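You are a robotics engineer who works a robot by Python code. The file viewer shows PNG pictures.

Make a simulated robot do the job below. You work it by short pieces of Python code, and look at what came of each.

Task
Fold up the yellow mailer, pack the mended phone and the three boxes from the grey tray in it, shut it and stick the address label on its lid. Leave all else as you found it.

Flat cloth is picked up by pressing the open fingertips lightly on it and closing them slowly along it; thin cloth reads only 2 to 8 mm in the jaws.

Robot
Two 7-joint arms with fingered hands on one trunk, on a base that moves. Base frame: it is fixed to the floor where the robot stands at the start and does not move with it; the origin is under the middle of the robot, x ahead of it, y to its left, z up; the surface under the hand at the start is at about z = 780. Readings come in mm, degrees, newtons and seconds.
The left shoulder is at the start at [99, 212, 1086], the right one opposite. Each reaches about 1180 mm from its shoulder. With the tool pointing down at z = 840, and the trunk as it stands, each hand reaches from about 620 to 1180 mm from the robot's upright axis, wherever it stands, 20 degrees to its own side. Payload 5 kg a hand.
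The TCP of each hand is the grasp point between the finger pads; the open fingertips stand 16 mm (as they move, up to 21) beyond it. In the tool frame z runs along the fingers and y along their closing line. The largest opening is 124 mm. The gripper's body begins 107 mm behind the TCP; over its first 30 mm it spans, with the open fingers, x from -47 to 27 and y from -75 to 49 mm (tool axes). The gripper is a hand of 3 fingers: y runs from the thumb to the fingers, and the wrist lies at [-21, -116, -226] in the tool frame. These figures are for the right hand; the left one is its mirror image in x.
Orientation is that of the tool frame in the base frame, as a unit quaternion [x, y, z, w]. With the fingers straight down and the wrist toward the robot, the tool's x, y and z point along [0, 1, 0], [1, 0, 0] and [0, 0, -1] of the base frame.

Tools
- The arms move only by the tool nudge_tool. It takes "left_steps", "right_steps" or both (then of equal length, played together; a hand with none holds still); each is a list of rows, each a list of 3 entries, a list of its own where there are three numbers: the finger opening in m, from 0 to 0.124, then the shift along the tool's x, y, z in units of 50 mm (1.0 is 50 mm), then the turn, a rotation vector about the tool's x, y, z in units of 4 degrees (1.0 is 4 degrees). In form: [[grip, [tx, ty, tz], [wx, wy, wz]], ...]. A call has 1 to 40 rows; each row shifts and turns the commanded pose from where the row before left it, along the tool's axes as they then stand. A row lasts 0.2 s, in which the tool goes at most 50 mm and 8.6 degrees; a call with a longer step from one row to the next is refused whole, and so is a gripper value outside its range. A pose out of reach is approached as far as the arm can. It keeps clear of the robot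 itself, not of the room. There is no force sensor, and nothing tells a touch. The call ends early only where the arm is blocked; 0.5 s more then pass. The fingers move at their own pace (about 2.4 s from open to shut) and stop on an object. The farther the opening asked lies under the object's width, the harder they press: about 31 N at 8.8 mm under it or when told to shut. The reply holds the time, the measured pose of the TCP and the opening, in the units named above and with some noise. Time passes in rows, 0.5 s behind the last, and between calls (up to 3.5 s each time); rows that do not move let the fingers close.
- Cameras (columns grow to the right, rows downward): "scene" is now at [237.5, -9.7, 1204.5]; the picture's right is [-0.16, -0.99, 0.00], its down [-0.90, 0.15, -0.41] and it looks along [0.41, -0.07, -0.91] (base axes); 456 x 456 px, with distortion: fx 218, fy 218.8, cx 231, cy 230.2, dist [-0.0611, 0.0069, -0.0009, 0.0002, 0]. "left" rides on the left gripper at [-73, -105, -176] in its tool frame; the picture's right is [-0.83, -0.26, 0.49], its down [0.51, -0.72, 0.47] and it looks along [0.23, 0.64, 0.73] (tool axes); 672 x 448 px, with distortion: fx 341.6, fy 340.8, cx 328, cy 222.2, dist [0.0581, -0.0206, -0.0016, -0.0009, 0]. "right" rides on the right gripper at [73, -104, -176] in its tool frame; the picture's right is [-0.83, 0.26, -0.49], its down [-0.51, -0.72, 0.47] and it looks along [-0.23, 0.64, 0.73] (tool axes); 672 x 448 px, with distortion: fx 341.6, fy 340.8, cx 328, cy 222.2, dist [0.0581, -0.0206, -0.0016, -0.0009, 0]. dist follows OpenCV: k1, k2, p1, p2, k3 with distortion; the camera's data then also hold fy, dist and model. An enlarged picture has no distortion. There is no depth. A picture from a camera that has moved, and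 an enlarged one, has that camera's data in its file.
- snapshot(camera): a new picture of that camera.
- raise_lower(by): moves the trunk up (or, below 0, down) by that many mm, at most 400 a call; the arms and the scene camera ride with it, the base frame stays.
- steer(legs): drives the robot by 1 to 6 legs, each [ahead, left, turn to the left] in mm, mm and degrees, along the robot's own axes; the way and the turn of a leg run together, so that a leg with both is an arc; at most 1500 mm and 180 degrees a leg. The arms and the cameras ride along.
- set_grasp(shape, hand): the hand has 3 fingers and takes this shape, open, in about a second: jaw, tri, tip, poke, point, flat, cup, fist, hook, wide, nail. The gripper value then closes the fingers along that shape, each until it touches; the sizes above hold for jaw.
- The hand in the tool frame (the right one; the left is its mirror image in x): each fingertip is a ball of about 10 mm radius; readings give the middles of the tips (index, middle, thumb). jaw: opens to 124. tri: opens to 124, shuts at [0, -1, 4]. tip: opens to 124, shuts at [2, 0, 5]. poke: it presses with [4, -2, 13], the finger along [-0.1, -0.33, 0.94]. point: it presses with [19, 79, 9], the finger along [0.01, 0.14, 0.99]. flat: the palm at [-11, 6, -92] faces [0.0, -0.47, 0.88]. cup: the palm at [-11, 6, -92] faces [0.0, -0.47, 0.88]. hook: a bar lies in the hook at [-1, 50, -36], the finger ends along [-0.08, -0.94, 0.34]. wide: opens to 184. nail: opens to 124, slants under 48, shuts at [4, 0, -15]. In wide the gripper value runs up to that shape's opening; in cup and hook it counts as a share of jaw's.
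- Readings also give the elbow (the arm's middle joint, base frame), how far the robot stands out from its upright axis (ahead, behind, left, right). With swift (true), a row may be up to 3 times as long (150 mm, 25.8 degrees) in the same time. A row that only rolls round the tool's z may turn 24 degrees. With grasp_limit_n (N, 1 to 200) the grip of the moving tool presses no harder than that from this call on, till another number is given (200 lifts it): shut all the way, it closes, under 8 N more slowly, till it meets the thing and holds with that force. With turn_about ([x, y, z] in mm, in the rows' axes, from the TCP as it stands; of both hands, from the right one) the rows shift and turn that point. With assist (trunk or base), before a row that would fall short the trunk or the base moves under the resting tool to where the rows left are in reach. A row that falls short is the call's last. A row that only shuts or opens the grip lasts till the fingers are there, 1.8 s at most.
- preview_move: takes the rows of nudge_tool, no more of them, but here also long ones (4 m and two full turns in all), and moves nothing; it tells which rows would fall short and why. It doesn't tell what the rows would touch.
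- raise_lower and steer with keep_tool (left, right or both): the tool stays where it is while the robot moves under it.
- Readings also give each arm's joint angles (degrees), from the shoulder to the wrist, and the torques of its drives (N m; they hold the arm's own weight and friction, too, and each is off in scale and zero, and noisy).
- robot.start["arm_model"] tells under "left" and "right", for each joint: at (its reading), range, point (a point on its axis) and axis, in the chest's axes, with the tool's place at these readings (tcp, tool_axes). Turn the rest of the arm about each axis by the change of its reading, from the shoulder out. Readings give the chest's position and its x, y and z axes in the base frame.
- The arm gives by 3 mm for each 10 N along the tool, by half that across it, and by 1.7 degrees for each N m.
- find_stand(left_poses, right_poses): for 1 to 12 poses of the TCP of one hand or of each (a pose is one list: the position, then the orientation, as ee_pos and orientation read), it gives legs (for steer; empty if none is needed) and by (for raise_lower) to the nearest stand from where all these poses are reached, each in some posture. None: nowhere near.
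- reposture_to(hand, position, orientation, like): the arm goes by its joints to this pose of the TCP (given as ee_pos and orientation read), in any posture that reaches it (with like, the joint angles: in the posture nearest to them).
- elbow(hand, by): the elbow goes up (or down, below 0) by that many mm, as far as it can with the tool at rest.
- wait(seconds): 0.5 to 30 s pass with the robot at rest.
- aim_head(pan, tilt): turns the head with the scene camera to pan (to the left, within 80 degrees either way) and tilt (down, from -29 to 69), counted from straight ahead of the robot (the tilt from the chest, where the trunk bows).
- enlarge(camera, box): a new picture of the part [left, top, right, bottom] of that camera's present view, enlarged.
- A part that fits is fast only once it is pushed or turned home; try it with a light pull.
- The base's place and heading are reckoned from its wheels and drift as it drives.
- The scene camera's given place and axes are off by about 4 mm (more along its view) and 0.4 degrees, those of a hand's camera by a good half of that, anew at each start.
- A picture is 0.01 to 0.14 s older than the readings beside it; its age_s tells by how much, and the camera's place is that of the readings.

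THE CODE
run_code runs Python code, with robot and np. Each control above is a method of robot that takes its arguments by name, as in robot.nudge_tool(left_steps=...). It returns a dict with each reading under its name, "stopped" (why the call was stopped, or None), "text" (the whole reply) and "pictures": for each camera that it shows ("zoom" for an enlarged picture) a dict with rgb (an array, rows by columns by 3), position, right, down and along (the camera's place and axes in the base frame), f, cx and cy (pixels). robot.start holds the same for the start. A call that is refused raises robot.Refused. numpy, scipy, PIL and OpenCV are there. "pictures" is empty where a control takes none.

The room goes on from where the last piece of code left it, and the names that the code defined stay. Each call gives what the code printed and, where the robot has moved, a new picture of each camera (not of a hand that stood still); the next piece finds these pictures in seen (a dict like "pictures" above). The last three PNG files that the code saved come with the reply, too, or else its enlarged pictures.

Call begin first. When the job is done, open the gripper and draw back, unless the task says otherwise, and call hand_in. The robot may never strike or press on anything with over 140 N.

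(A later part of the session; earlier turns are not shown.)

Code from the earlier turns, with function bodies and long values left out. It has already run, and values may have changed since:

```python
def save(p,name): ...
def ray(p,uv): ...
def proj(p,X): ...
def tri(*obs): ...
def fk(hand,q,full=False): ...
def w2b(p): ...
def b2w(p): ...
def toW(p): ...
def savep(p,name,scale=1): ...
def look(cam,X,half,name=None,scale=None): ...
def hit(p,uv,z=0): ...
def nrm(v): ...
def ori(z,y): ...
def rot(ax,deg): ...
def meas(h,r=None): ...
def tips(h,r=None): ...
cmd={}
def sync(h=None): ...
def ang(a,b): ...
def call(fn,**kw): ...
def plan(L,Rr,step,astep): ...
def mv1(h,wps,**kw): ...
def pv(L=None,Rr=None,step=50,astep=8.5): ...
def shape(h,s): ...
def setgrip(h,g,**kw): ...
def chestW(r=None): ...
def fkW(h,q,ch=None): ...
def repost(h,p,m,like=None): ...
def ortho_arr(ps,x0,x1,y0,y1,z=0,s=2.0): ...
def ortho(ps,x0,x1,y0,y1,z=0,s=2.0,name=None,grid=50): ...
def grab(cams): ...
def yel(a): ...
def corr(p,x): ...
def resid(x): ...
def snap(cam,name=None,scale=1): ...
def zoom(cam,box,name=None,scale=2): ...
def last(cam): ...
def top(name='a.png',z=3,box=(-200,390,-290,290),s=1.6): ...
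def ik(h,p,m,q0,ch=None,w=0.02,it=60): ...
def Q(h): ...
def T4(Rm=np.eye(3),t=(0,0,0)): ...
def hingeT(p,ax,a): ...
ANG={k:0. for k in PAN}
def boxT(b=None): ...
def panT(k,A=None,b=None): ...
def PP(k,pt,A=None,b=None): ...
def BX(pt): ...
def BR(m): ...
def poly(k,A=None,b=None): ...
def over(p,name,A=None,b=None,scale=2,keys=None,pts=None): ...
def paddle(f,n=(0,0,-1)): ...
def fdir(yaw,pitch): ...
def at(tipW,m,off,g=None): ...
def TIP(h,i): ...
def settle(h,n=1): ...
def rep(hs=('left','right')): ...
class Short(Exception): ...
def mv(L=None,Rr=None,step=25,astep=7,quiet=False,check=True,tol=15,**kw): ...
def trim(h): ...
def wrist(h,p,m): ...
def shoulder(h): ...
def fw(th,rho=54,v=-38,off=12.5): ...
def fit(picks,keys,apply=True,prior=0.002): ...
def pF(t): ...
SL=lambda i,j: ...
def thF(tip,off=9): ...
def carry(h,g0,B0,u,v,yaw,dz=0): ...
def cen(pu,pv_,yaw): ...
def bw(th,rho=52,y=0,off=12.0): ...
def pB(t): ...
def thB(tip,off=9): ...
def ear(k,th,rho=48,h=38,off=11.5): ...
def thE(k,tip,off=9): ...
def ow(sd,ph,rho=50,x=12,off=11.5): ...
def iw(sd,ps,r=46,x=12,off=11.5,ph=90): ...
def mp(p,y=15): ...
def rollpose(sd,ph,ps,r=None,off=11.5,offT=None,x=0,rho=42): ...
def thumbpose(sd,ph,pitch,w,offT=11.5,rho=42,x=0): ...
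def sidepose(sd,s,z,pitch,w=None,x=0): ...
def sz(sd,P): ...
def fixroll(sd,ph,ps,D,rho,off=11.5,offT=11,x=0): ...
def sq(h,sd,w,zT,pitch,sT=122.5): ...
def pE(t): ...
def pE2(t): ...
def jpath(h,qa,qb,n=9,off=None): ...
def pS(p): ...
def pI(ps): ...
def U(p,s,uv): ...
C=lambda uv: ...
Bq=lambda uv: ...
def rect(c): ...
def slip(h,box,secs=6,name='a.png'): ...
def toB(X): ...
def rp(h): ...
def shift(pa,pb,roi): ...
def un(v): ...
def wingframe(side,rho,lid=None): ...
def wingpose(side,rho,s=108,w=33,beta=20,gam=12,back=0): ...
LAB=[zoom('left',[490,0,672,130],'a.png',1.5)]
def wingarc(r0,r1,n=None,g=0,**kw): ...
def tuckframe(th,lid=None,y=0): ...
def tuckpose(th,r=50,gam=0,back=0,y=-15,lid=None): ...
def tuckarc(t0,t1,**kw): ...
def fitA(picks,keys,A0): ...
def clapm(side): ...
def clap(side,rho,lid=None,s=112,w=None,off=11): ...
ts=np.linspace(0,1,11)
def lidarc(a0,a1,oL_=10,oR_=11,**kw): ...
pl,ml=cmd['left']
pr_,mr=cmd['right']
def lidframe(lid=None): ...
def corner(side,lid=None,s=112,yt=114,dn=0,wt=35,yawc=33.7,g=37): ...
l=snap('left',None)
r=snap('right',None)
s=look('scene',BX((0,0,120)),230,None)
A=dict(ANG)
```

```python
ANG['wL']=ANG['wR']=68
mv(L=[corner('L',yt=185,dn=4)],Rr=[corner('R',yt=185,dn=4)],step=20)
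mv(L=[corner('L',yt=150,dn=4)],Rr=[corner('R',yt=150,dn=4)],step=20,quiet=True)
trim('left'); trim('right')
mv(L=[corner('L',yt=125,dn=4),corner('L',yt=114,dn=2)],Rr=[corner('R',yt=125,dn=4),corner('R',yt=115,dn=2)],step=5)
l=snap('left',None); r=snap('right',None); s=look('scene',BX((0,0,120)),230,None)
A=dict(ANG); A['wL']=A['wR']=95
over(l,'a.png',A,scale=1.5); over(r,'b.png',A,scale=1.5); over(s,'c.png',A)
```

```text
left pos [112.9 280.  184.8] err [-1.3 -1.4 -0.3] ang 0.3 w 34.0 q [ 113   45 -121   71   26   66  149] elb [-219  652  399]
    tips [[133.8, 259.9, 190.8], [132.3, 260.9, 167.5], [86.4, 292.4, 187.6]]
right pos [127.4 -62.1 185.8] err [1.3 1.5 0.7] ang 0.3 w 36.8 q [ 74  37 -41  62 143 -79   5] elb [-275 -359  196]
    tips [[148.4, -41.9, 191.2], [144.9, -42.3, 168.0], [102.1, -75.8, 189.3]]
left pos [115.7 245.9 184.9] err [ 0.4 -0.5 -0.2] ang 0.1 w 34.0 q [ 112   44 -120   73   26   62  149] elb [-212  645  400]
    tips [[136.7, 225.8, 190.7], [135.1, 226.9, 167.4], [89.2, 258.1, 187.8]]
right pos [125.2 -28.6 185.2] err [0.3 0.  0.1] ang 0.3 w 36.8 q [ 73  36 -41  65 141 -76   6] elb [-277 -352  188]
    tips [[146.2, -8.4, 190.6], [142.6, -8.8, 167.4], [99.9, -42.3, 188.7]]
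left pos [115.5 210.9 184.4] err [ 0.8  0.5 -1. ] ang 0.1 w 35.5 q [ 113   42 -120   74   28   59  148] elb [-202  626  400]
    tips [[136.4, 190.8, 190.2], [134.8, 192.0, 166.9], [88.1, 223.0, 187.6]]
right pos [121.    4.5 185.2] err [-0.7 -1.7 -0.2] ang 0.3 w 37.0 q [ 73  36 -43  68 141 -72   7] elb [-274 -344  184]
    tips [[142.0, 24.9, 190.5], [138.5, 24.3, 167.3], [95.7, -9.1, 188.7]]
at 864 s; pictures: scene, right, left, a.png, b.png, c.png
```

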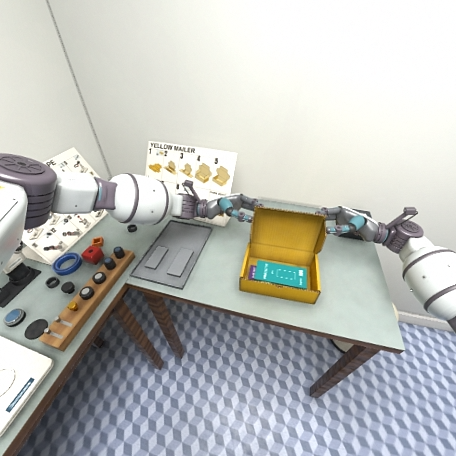

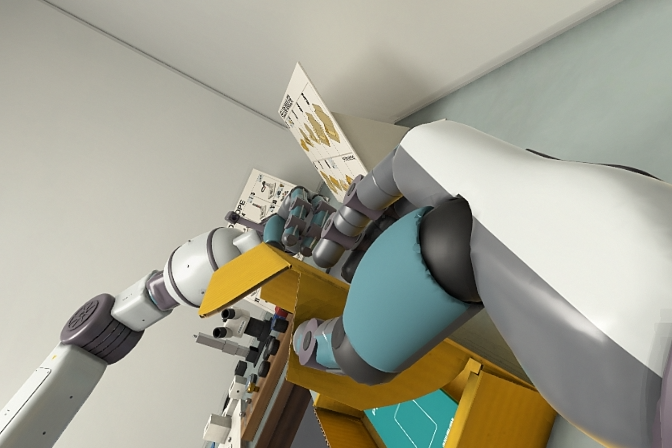

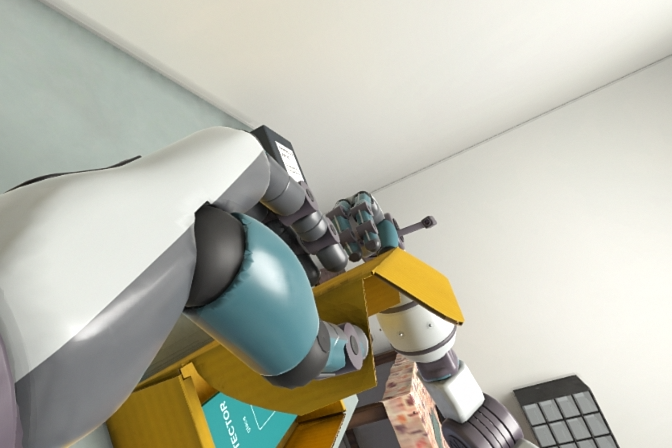

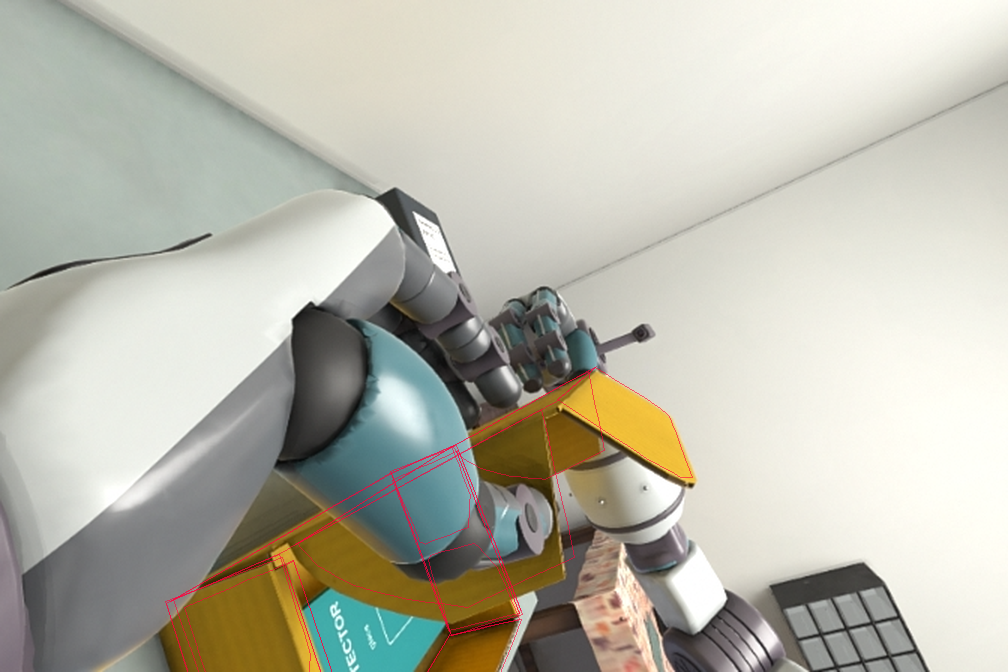

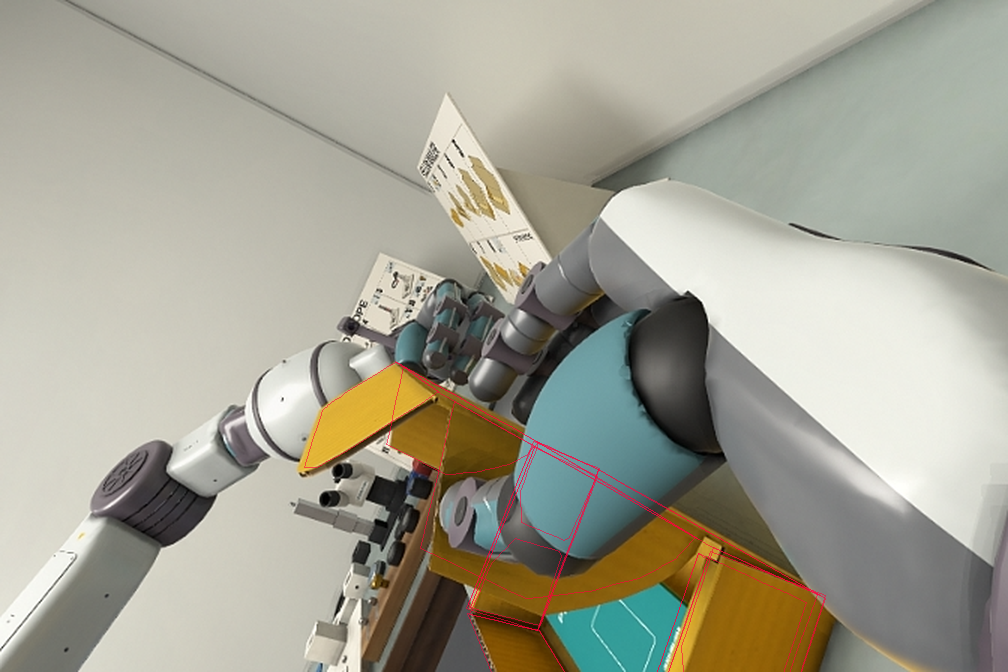

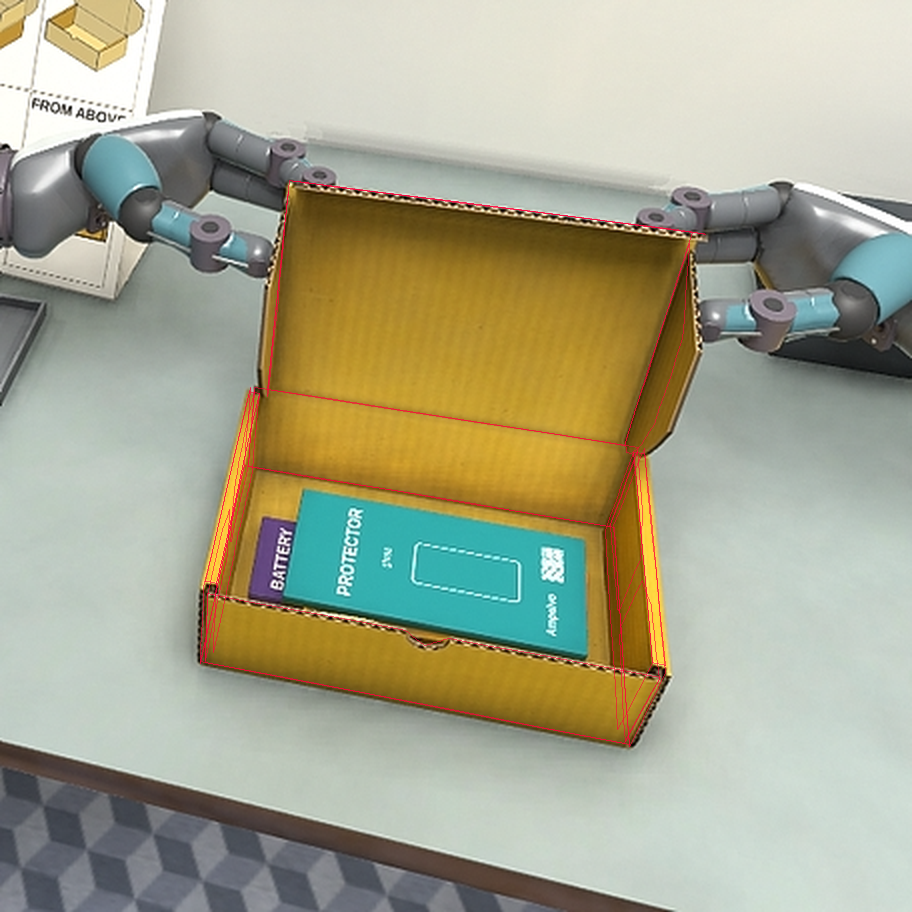

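```python
def sfun(x): return 112-4*min(1,max(0,(x+4.6)/25))
def cornerarc(a0,a1,yl=111,yr=111,**kw):
    n=int(abs(a1-a0)/2.5)+1
    xs=np.linspace(a0,a1,n+1)[1:]
    return mv(L=[corner('L',x,s=sfun(x),yt=yl,dn=-1) for x in xs],Rr=[corner('R',x,s=sfun(x),yt=yr,dn=-1) for x in xs],**kw)
mv(L=[corner('L',yt=111,dn=0)],Rr=[corner('R',yt=111,dn=0)],step=3,quiet=True)
cornerarc(ANG['lid'],18)
l=snap('left',None); r=snap('right',None); s=look('scene',BX((0,0,120)),230,None)
A=dict(ANG); A['wL']=A['wR']=95; A['lid']=18
over(l,'a.png',A,scale=1.5); over(r,'b.png',A,scale=1.5); over(s,'c.png',A)
```

```text
left pos [ 70.3 203.6 176.2] err [ 1.  -2.2  1. ] ang 0.2 w 35.2 q [ 110   47 -114   82   24   55  126] elb [-232  661  389]
    tips [[87.5, 183.3, 189.2], [94.9, 184.8, 167.1], [44.3, 215.8, 170.0]]
right pos [ 76.2   7.9 175.3] err [ 0.  -0.7  0.1] ang 0.3 w 38.1 q [ 67  37 -37  76 139 -70 -12] elb [-308 -359  160]
    tips [[93.4, 28.1, 188.5], [98.9, 28.0, 165.8], [50.8, -6.6, 167.8]]
at 868 s; pictures: scene, right, left, a.png, b.png, c.png
```

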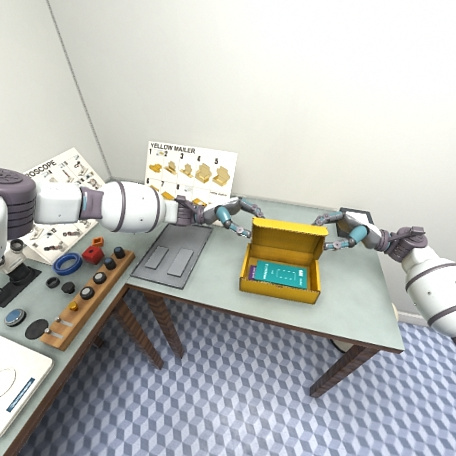

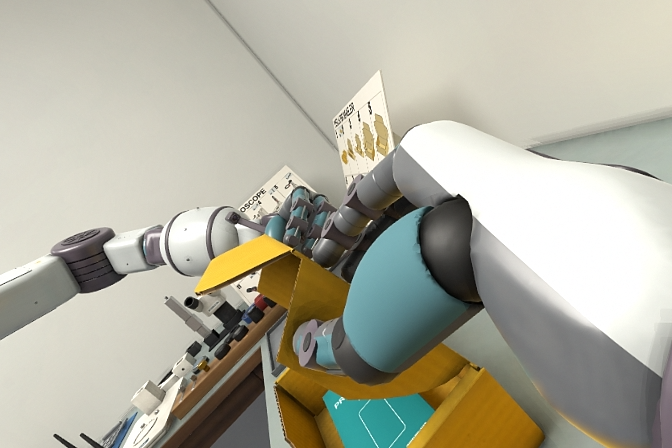

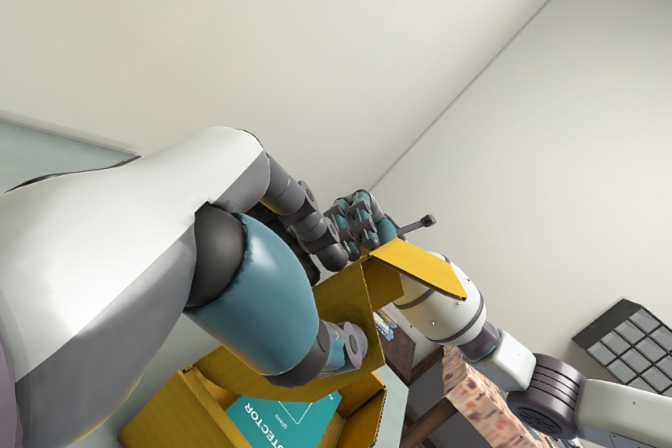

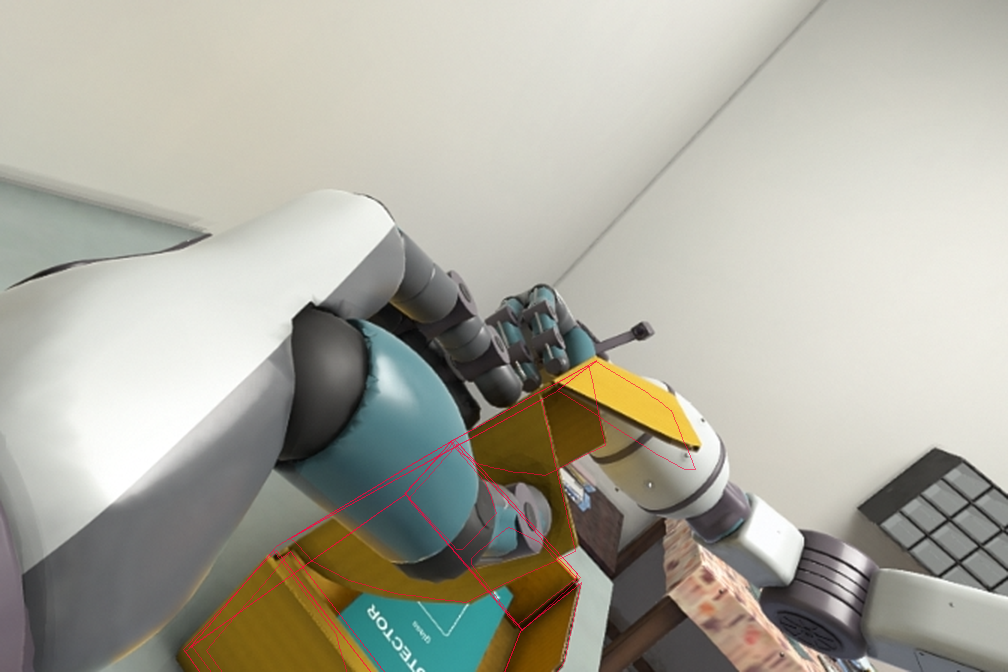

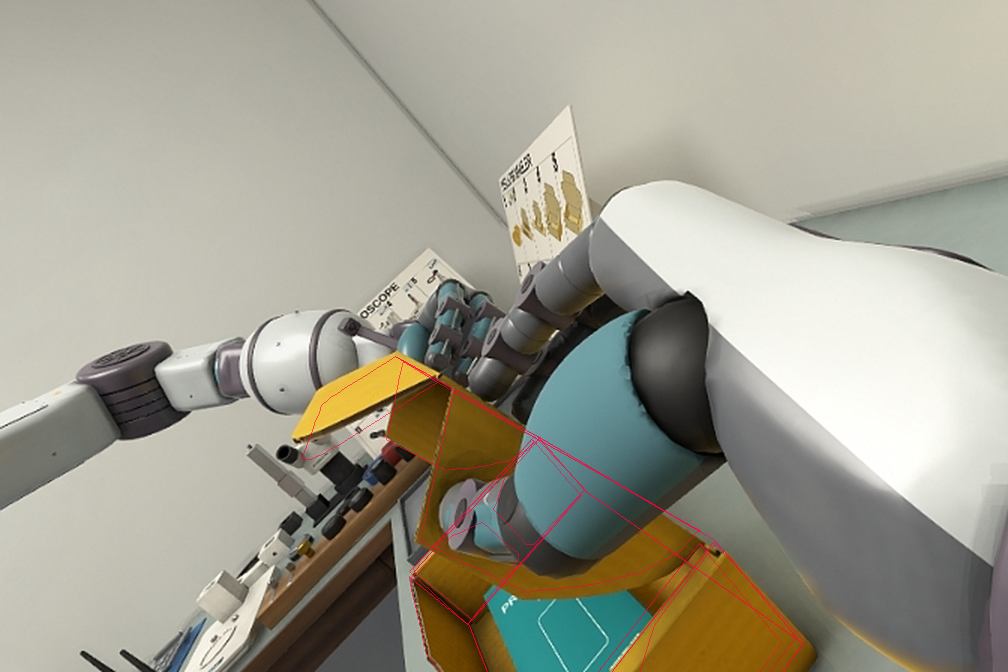

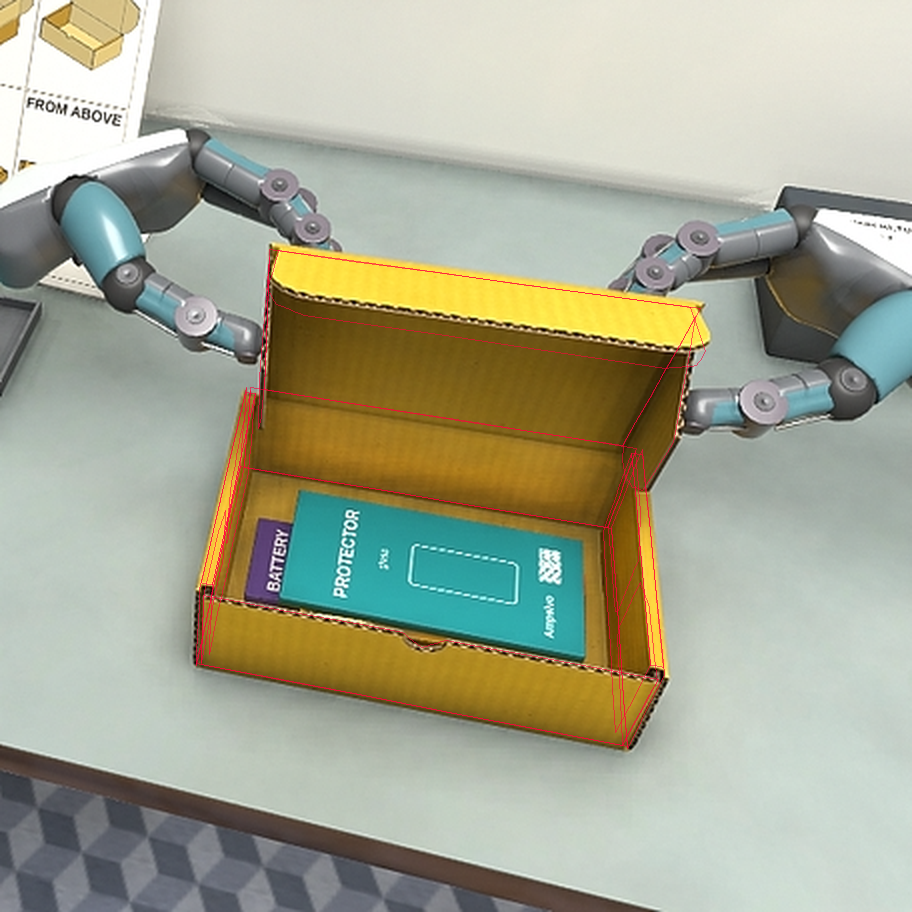

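```python
cornerarc(18,40)
l=snap('left','a.png',1.5); r=snap('right','b.png',1.5); s=look('scene',BX((0,0,90)),200,None)
A=dict(ANG); A['wL']=A['wR']=95; A['lid']=40
over(s,'c.png',A)
```

```text
left pos [ 34.6 203.9 153.4] err [ 0.4 -0.8  0.2] ang 0.3 w 37.9 q [ 105   50 -108   87   19   52  104] elb [-255  678  367]
    tips [[47.5, 185.1, 171.8], [60.8, 185.2, 154.0], [13.2, 217.5, 137.5]]
right pos [ 40.8   6.8 153.5] err [-0.3 -0.6  0.3] ang 0.3 w 37.7 q [ 61  37 -32  81 136 -71 -32] elb [-339 -360  140]
    tips [[50.5, 27.1, 173.7], [65.4, 27.0, 153.5], [21.0, -7.4, 137.8]]
at 870 s; pictures: scene, right, left, a.png, b.png, c.png
```

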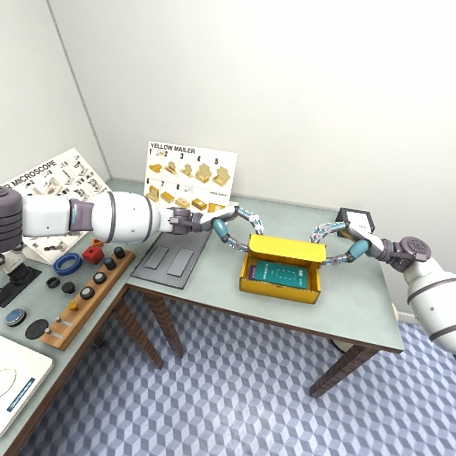

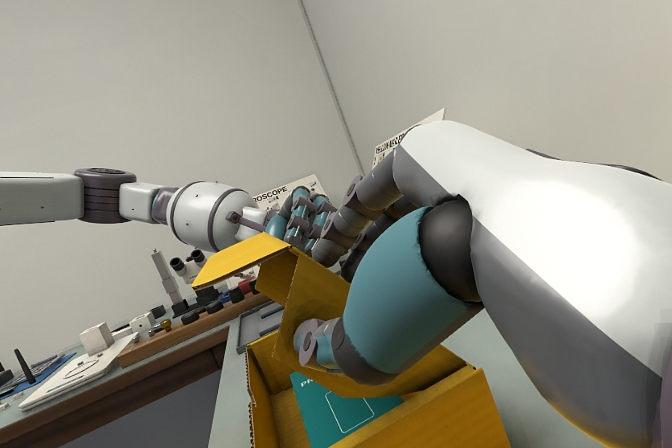

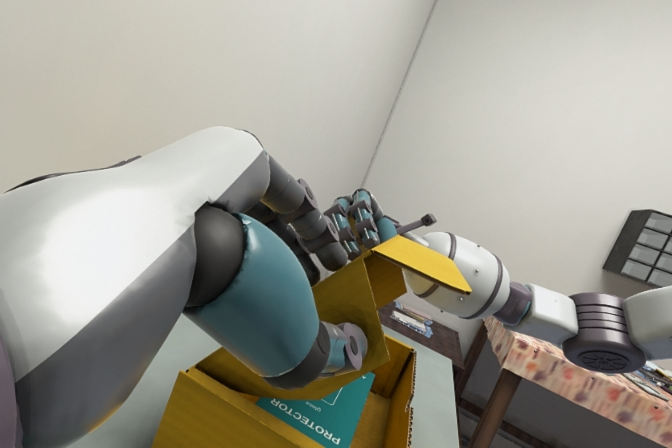

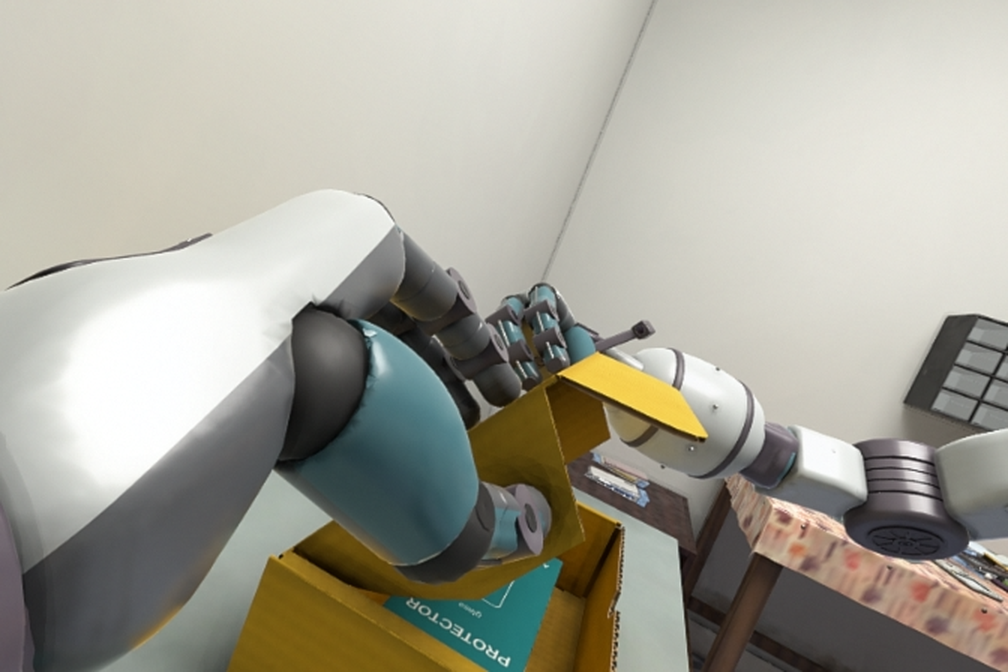

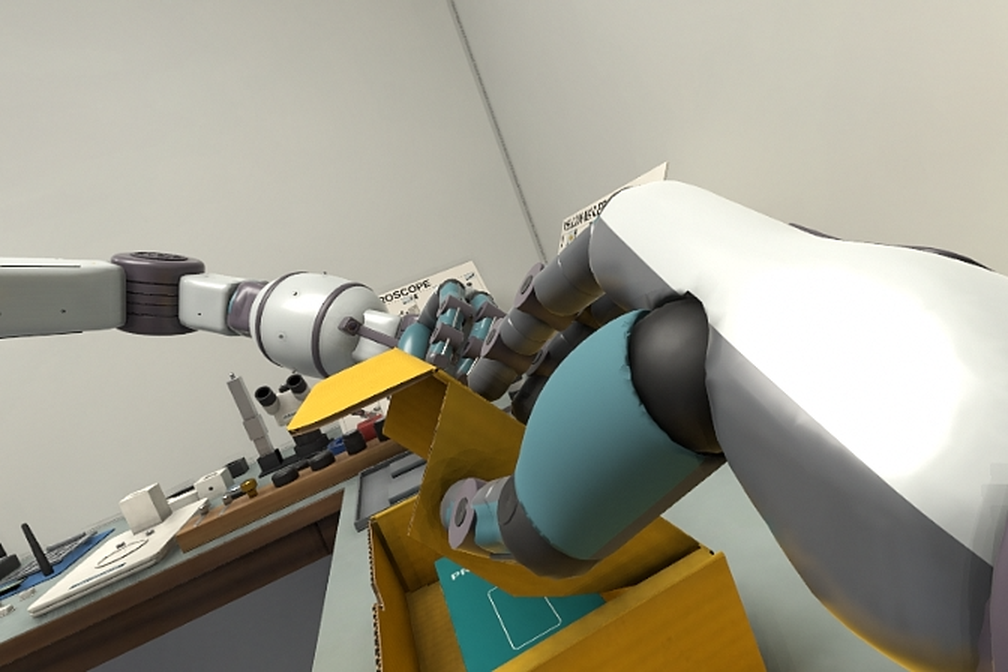

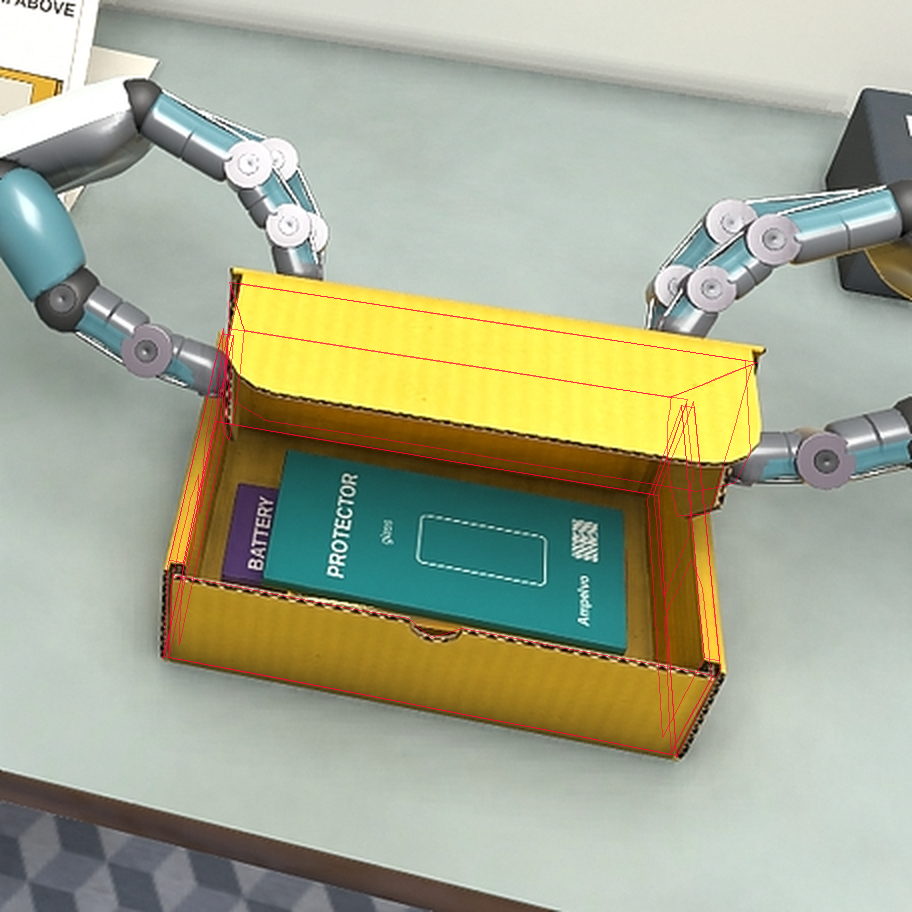

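```python
cornerarc(40,56)
cornerarc(56,66)
l=snap('left',None); r=snap('right',None); s=look('scene',BX((0,0,70)),200,None)
A=dict(ANG); A['wL']=A['wR']=95; A['lid']=64; A['tuck']=55
over(l,'a.png',A,scale=1.5); over(r,'b.png',A,scale=1.5); over(s,'c.png',A)
```

```text
left pos [ 14.8 203.6 128.8] err [-0.3 -0.4 -1. ] ang 0.4 w 34.6 q [ 102   52 -105   90   17   52   88] elb [-269  693  354]
    tips [[22.1, 184.6, 149.9], [39.9, 184.8, 136.4], [-0.8, 215.9, 108.3]]
right pos [ 20.8   5.7 131.2] err [-1.1 -1.1  1.4] ang 0.3 w 37.7 q [ 57  37 -28  84 135 -71 -48] elb [-363 -361  119]
    tips [[25.3, 24.1, 152.6], [44.6, 25.6, 138.2], [5.2, -8.0, 109.6]]
left pos [  8.2 203.6 113.3] err [ 1.5 -0.1  0.4] ang 0.4 w 36.2 q [  99   53 -102   91   15   51   78] elb [-283  695  338]
    tips [[11.8, 184.4, 135.2], [31.6, 184.7, 125.1], [-2.9, 216.6, 90.6]]
right pos [ 13.6   5.4 112.9] err [ 0.1 -1.1  0. ] ang 0.2 w 37.7 q [ 54  36 -26  85 133 -73 -58] elb [-375 -353  104]
    tips [[14.3, 24.6, 134.7], [35.7, 25.4, 124.0], [2.1, -8.3, 88.8]]
at 873 s; pictures: scene, right, left, a.png, b.png, c.png
```

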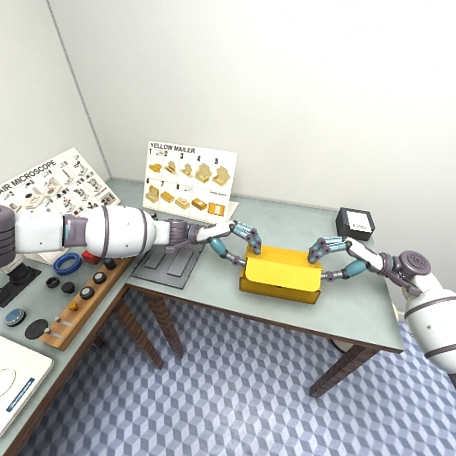

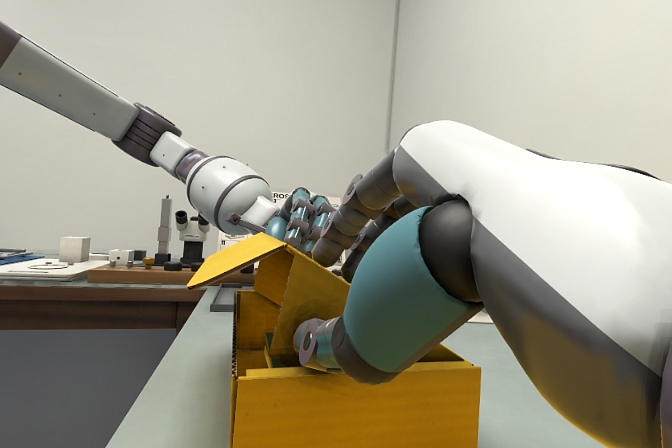

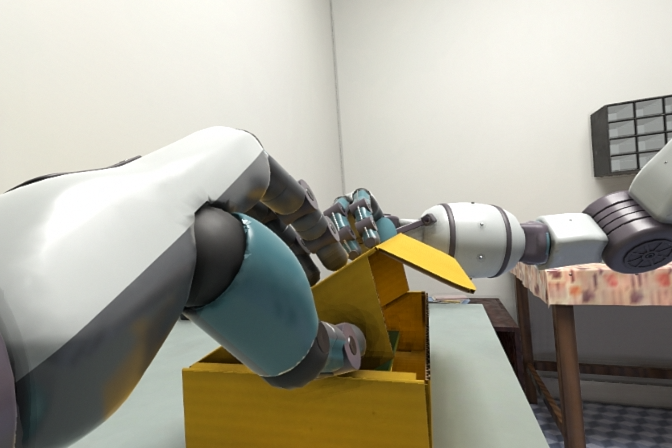

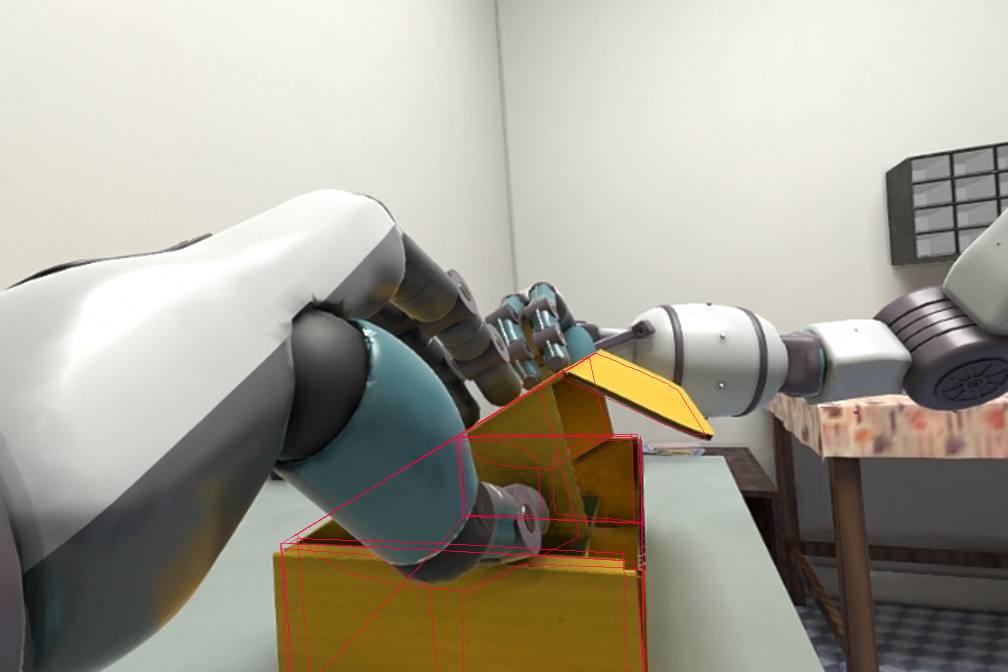

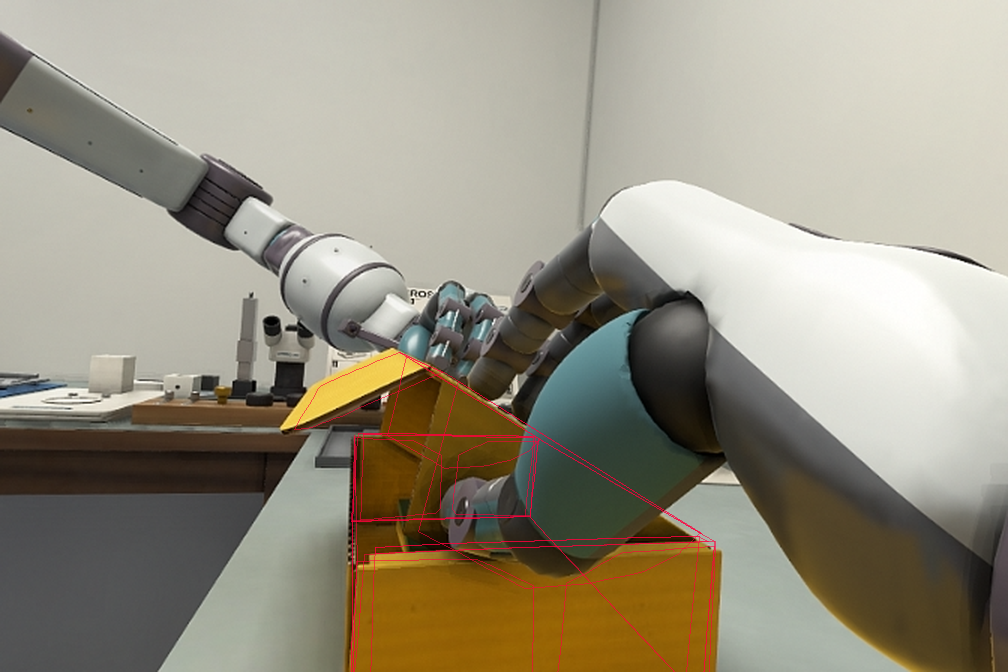

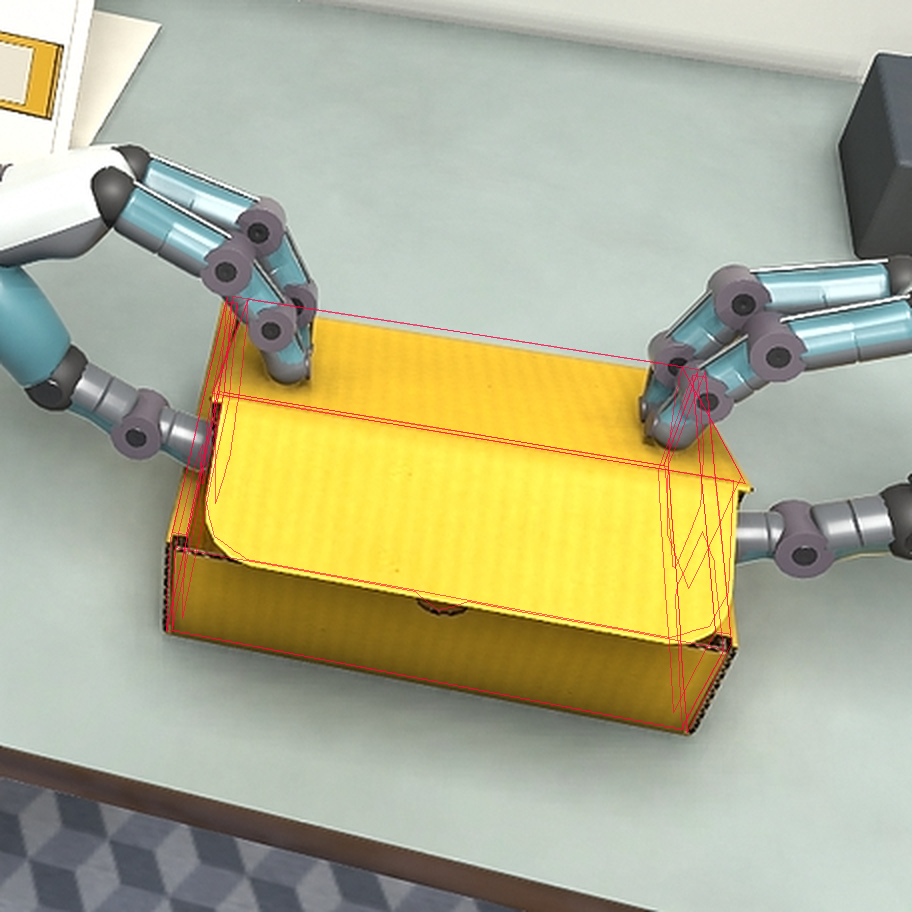

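```python
mv(L=[corner('L',66,s=108,yt=129.5,dn=0)],Rr=[corner('R',66,s=108,yt=129.5,dn=0)],step=4)
cornerarc(66,78,yl=129.5,yr=129.5)
l=snap('left',None); r=snap('right',None); s=look('scene',BX((0,0,70)),200,None)
A=dict(ANG); A['wL']=A['wR']=89; A['lid']=73; A['tuck']=55; A['B']=91
over(l,'a.png',A,scale=1.5); over(r,'b.png',A,scale=1.5); over(s,'c.png',A)
```

```text
left pos [  8.1 221.3 113.6] err [ 1.6 -0.9 -0.2] ang 0.2 w 36.9 q [  99   54 -102   90   14   53   79] elb [-289  700  338]
    tips [[11.7, 202.2, 135.6], [31.5, 202.4, 125.4], [-4.4, 234.6, 90.5]]
right pos [ 13.8 -12.5 113.3] err [-0.8 -0.5 -0.5] ang 0.4 w 38.8 q [ 54  36 -25  84 134 -75 -58] elb [-376 -358  110]
    tips [[14.6, 6.7, 135.1], [35.9, 7.5, 124.5], [2.7, -26.6, 89.9]]
left pos [  1.8 220.8  89.4] err [ 1.7 -1.1 -1.6] ang 0.4 w 38.1 q [  96   54 -100   90   13   54   66] elb [-291  701  327]
    tips [[0.8, 201.5, 111.4], [22.3, 201.9, 105.6], [-5.7, 234.3, 64.3]]
right pos [  8.5 -10.9  90.9] err [ 0.3  1.3 -0.1] ang 0.1 w 38.5 q [ 52  35 -23  84 132 -76 -71] elb [-390 -355  103]
    tips [[4.9, 9.1, 113.2], [27.8, 8.9, 106.6], [2.5, -24.8, 65.6]]
at 877 s; pictures: scene, right, left, a.png, b.png, c.png
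```

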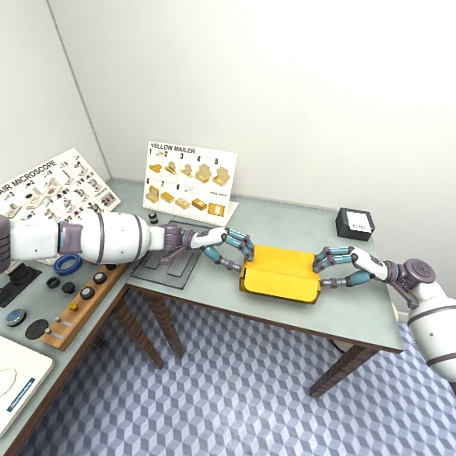

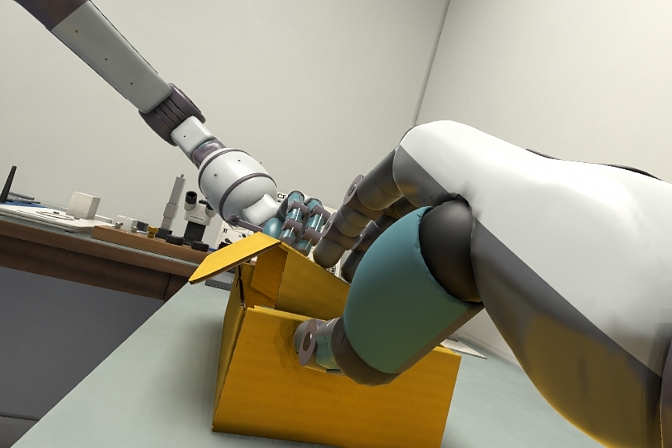

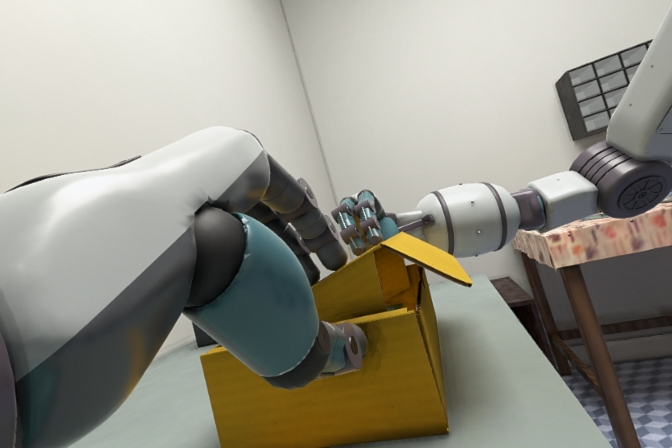

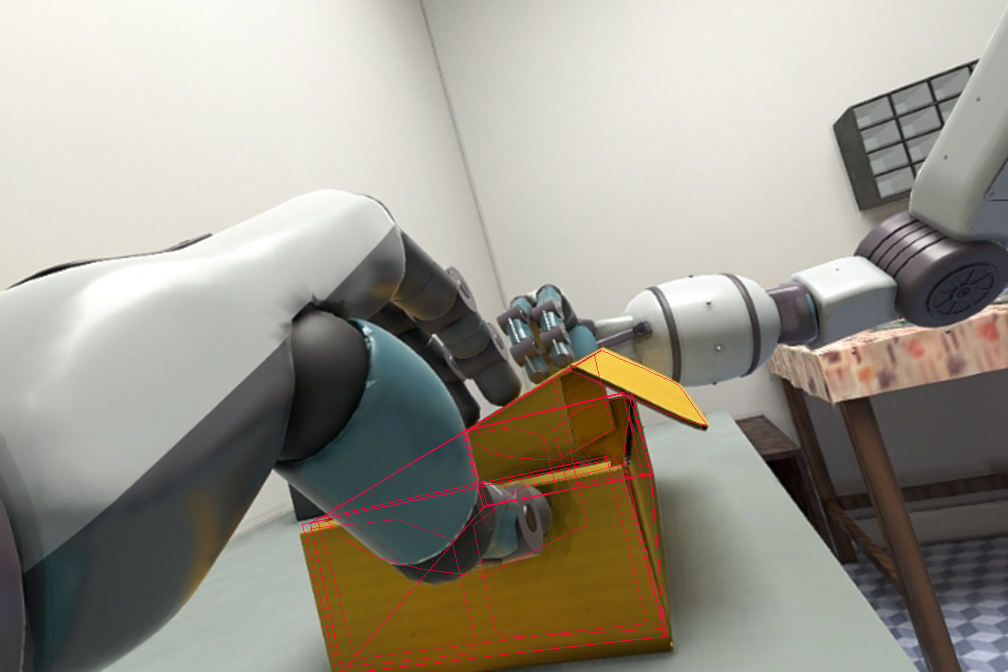

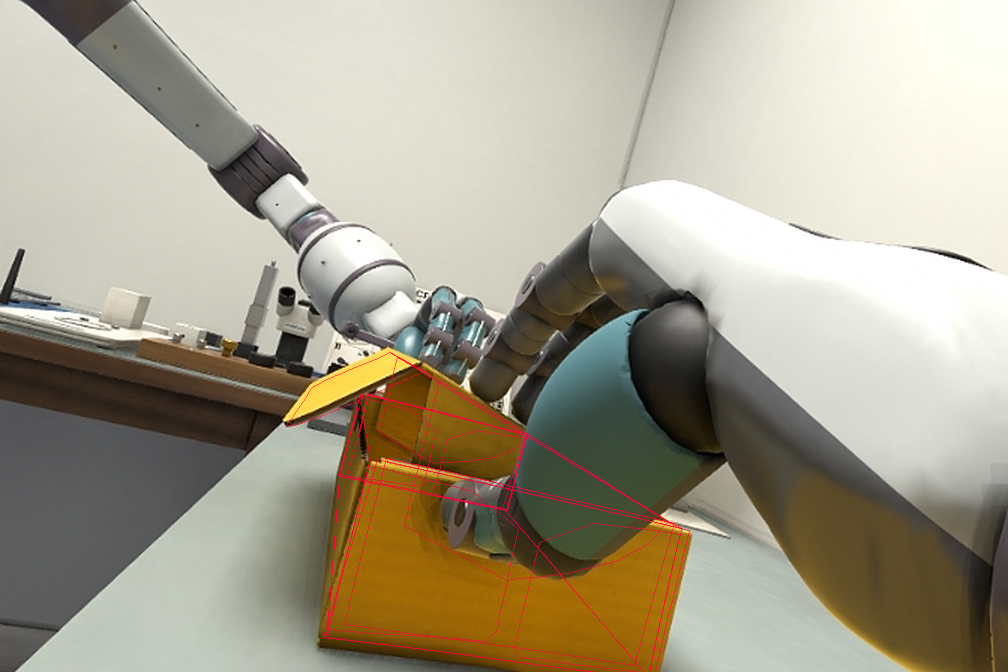

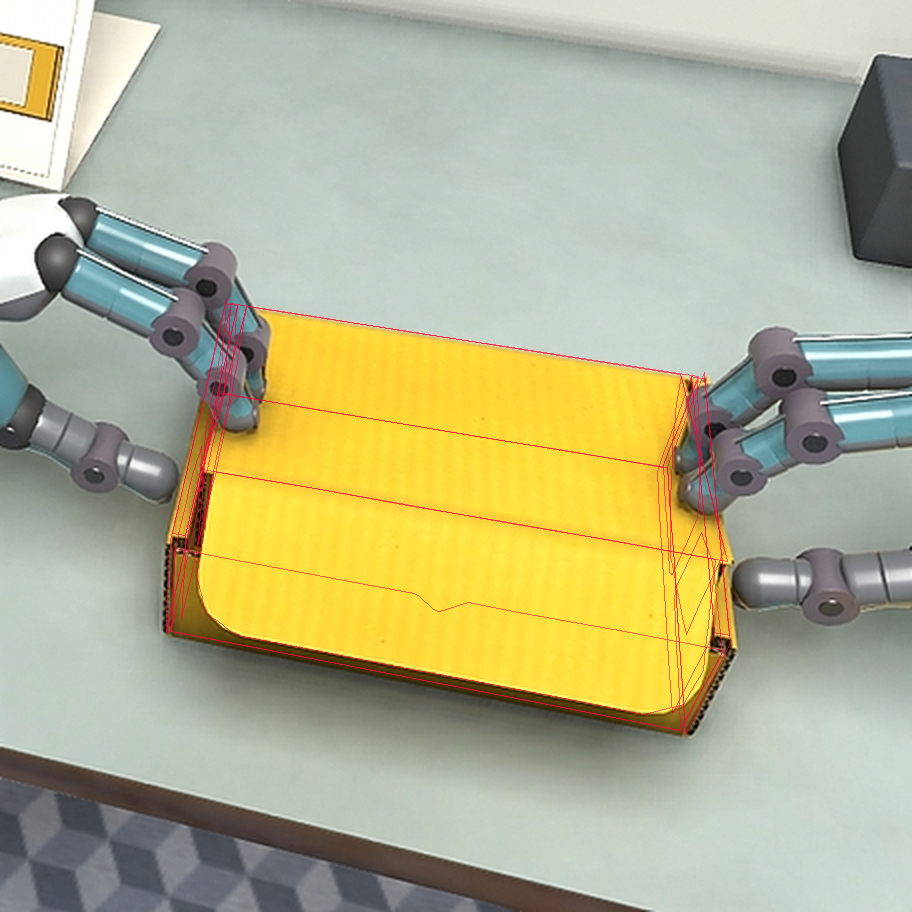

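```python
cornerarc(78,44,yl=129.5,yr=129.5)
l=snap('left',None); r=snap('right',None); s=look('scene',BX((0,0,70)),200,None)
A=dict(ANG); A['wL']=A['wR']=89; A['lid']=52; A['tuck']=55; A['B']=89
over(l,'a.png',A,scale=1.5); over(r,'b.png',A,scale=1.5); over(s,'c.png',A)
```

```text
left pos [ 30.6 222.  146.9] err [ 2.4 -0.9 -0.9] ang 0.3 w 37.8 q [ 104   52 -108   88   18   54  100] elb [-265  691  365]
    tips [[42.3, 203.3, 166.2], [56.8, 203.4, 149.3], [10.2, 234.9, 130.0]]
right pos [ 35.7 -11.1 147.3] err [-0.6  0.1 -0.5] ang 0.4 w 37.7 q [ 59  38 -30  81 136 -73 -37] elb [-350 -364  134]
    tips [[44.9, 9.4, 167.4], [60.2, 9.1, 149.2], [16.8, -25.5, 129.9]]
at 880 s; pictures: scene, right, left, a.png, b.png, c.png
```

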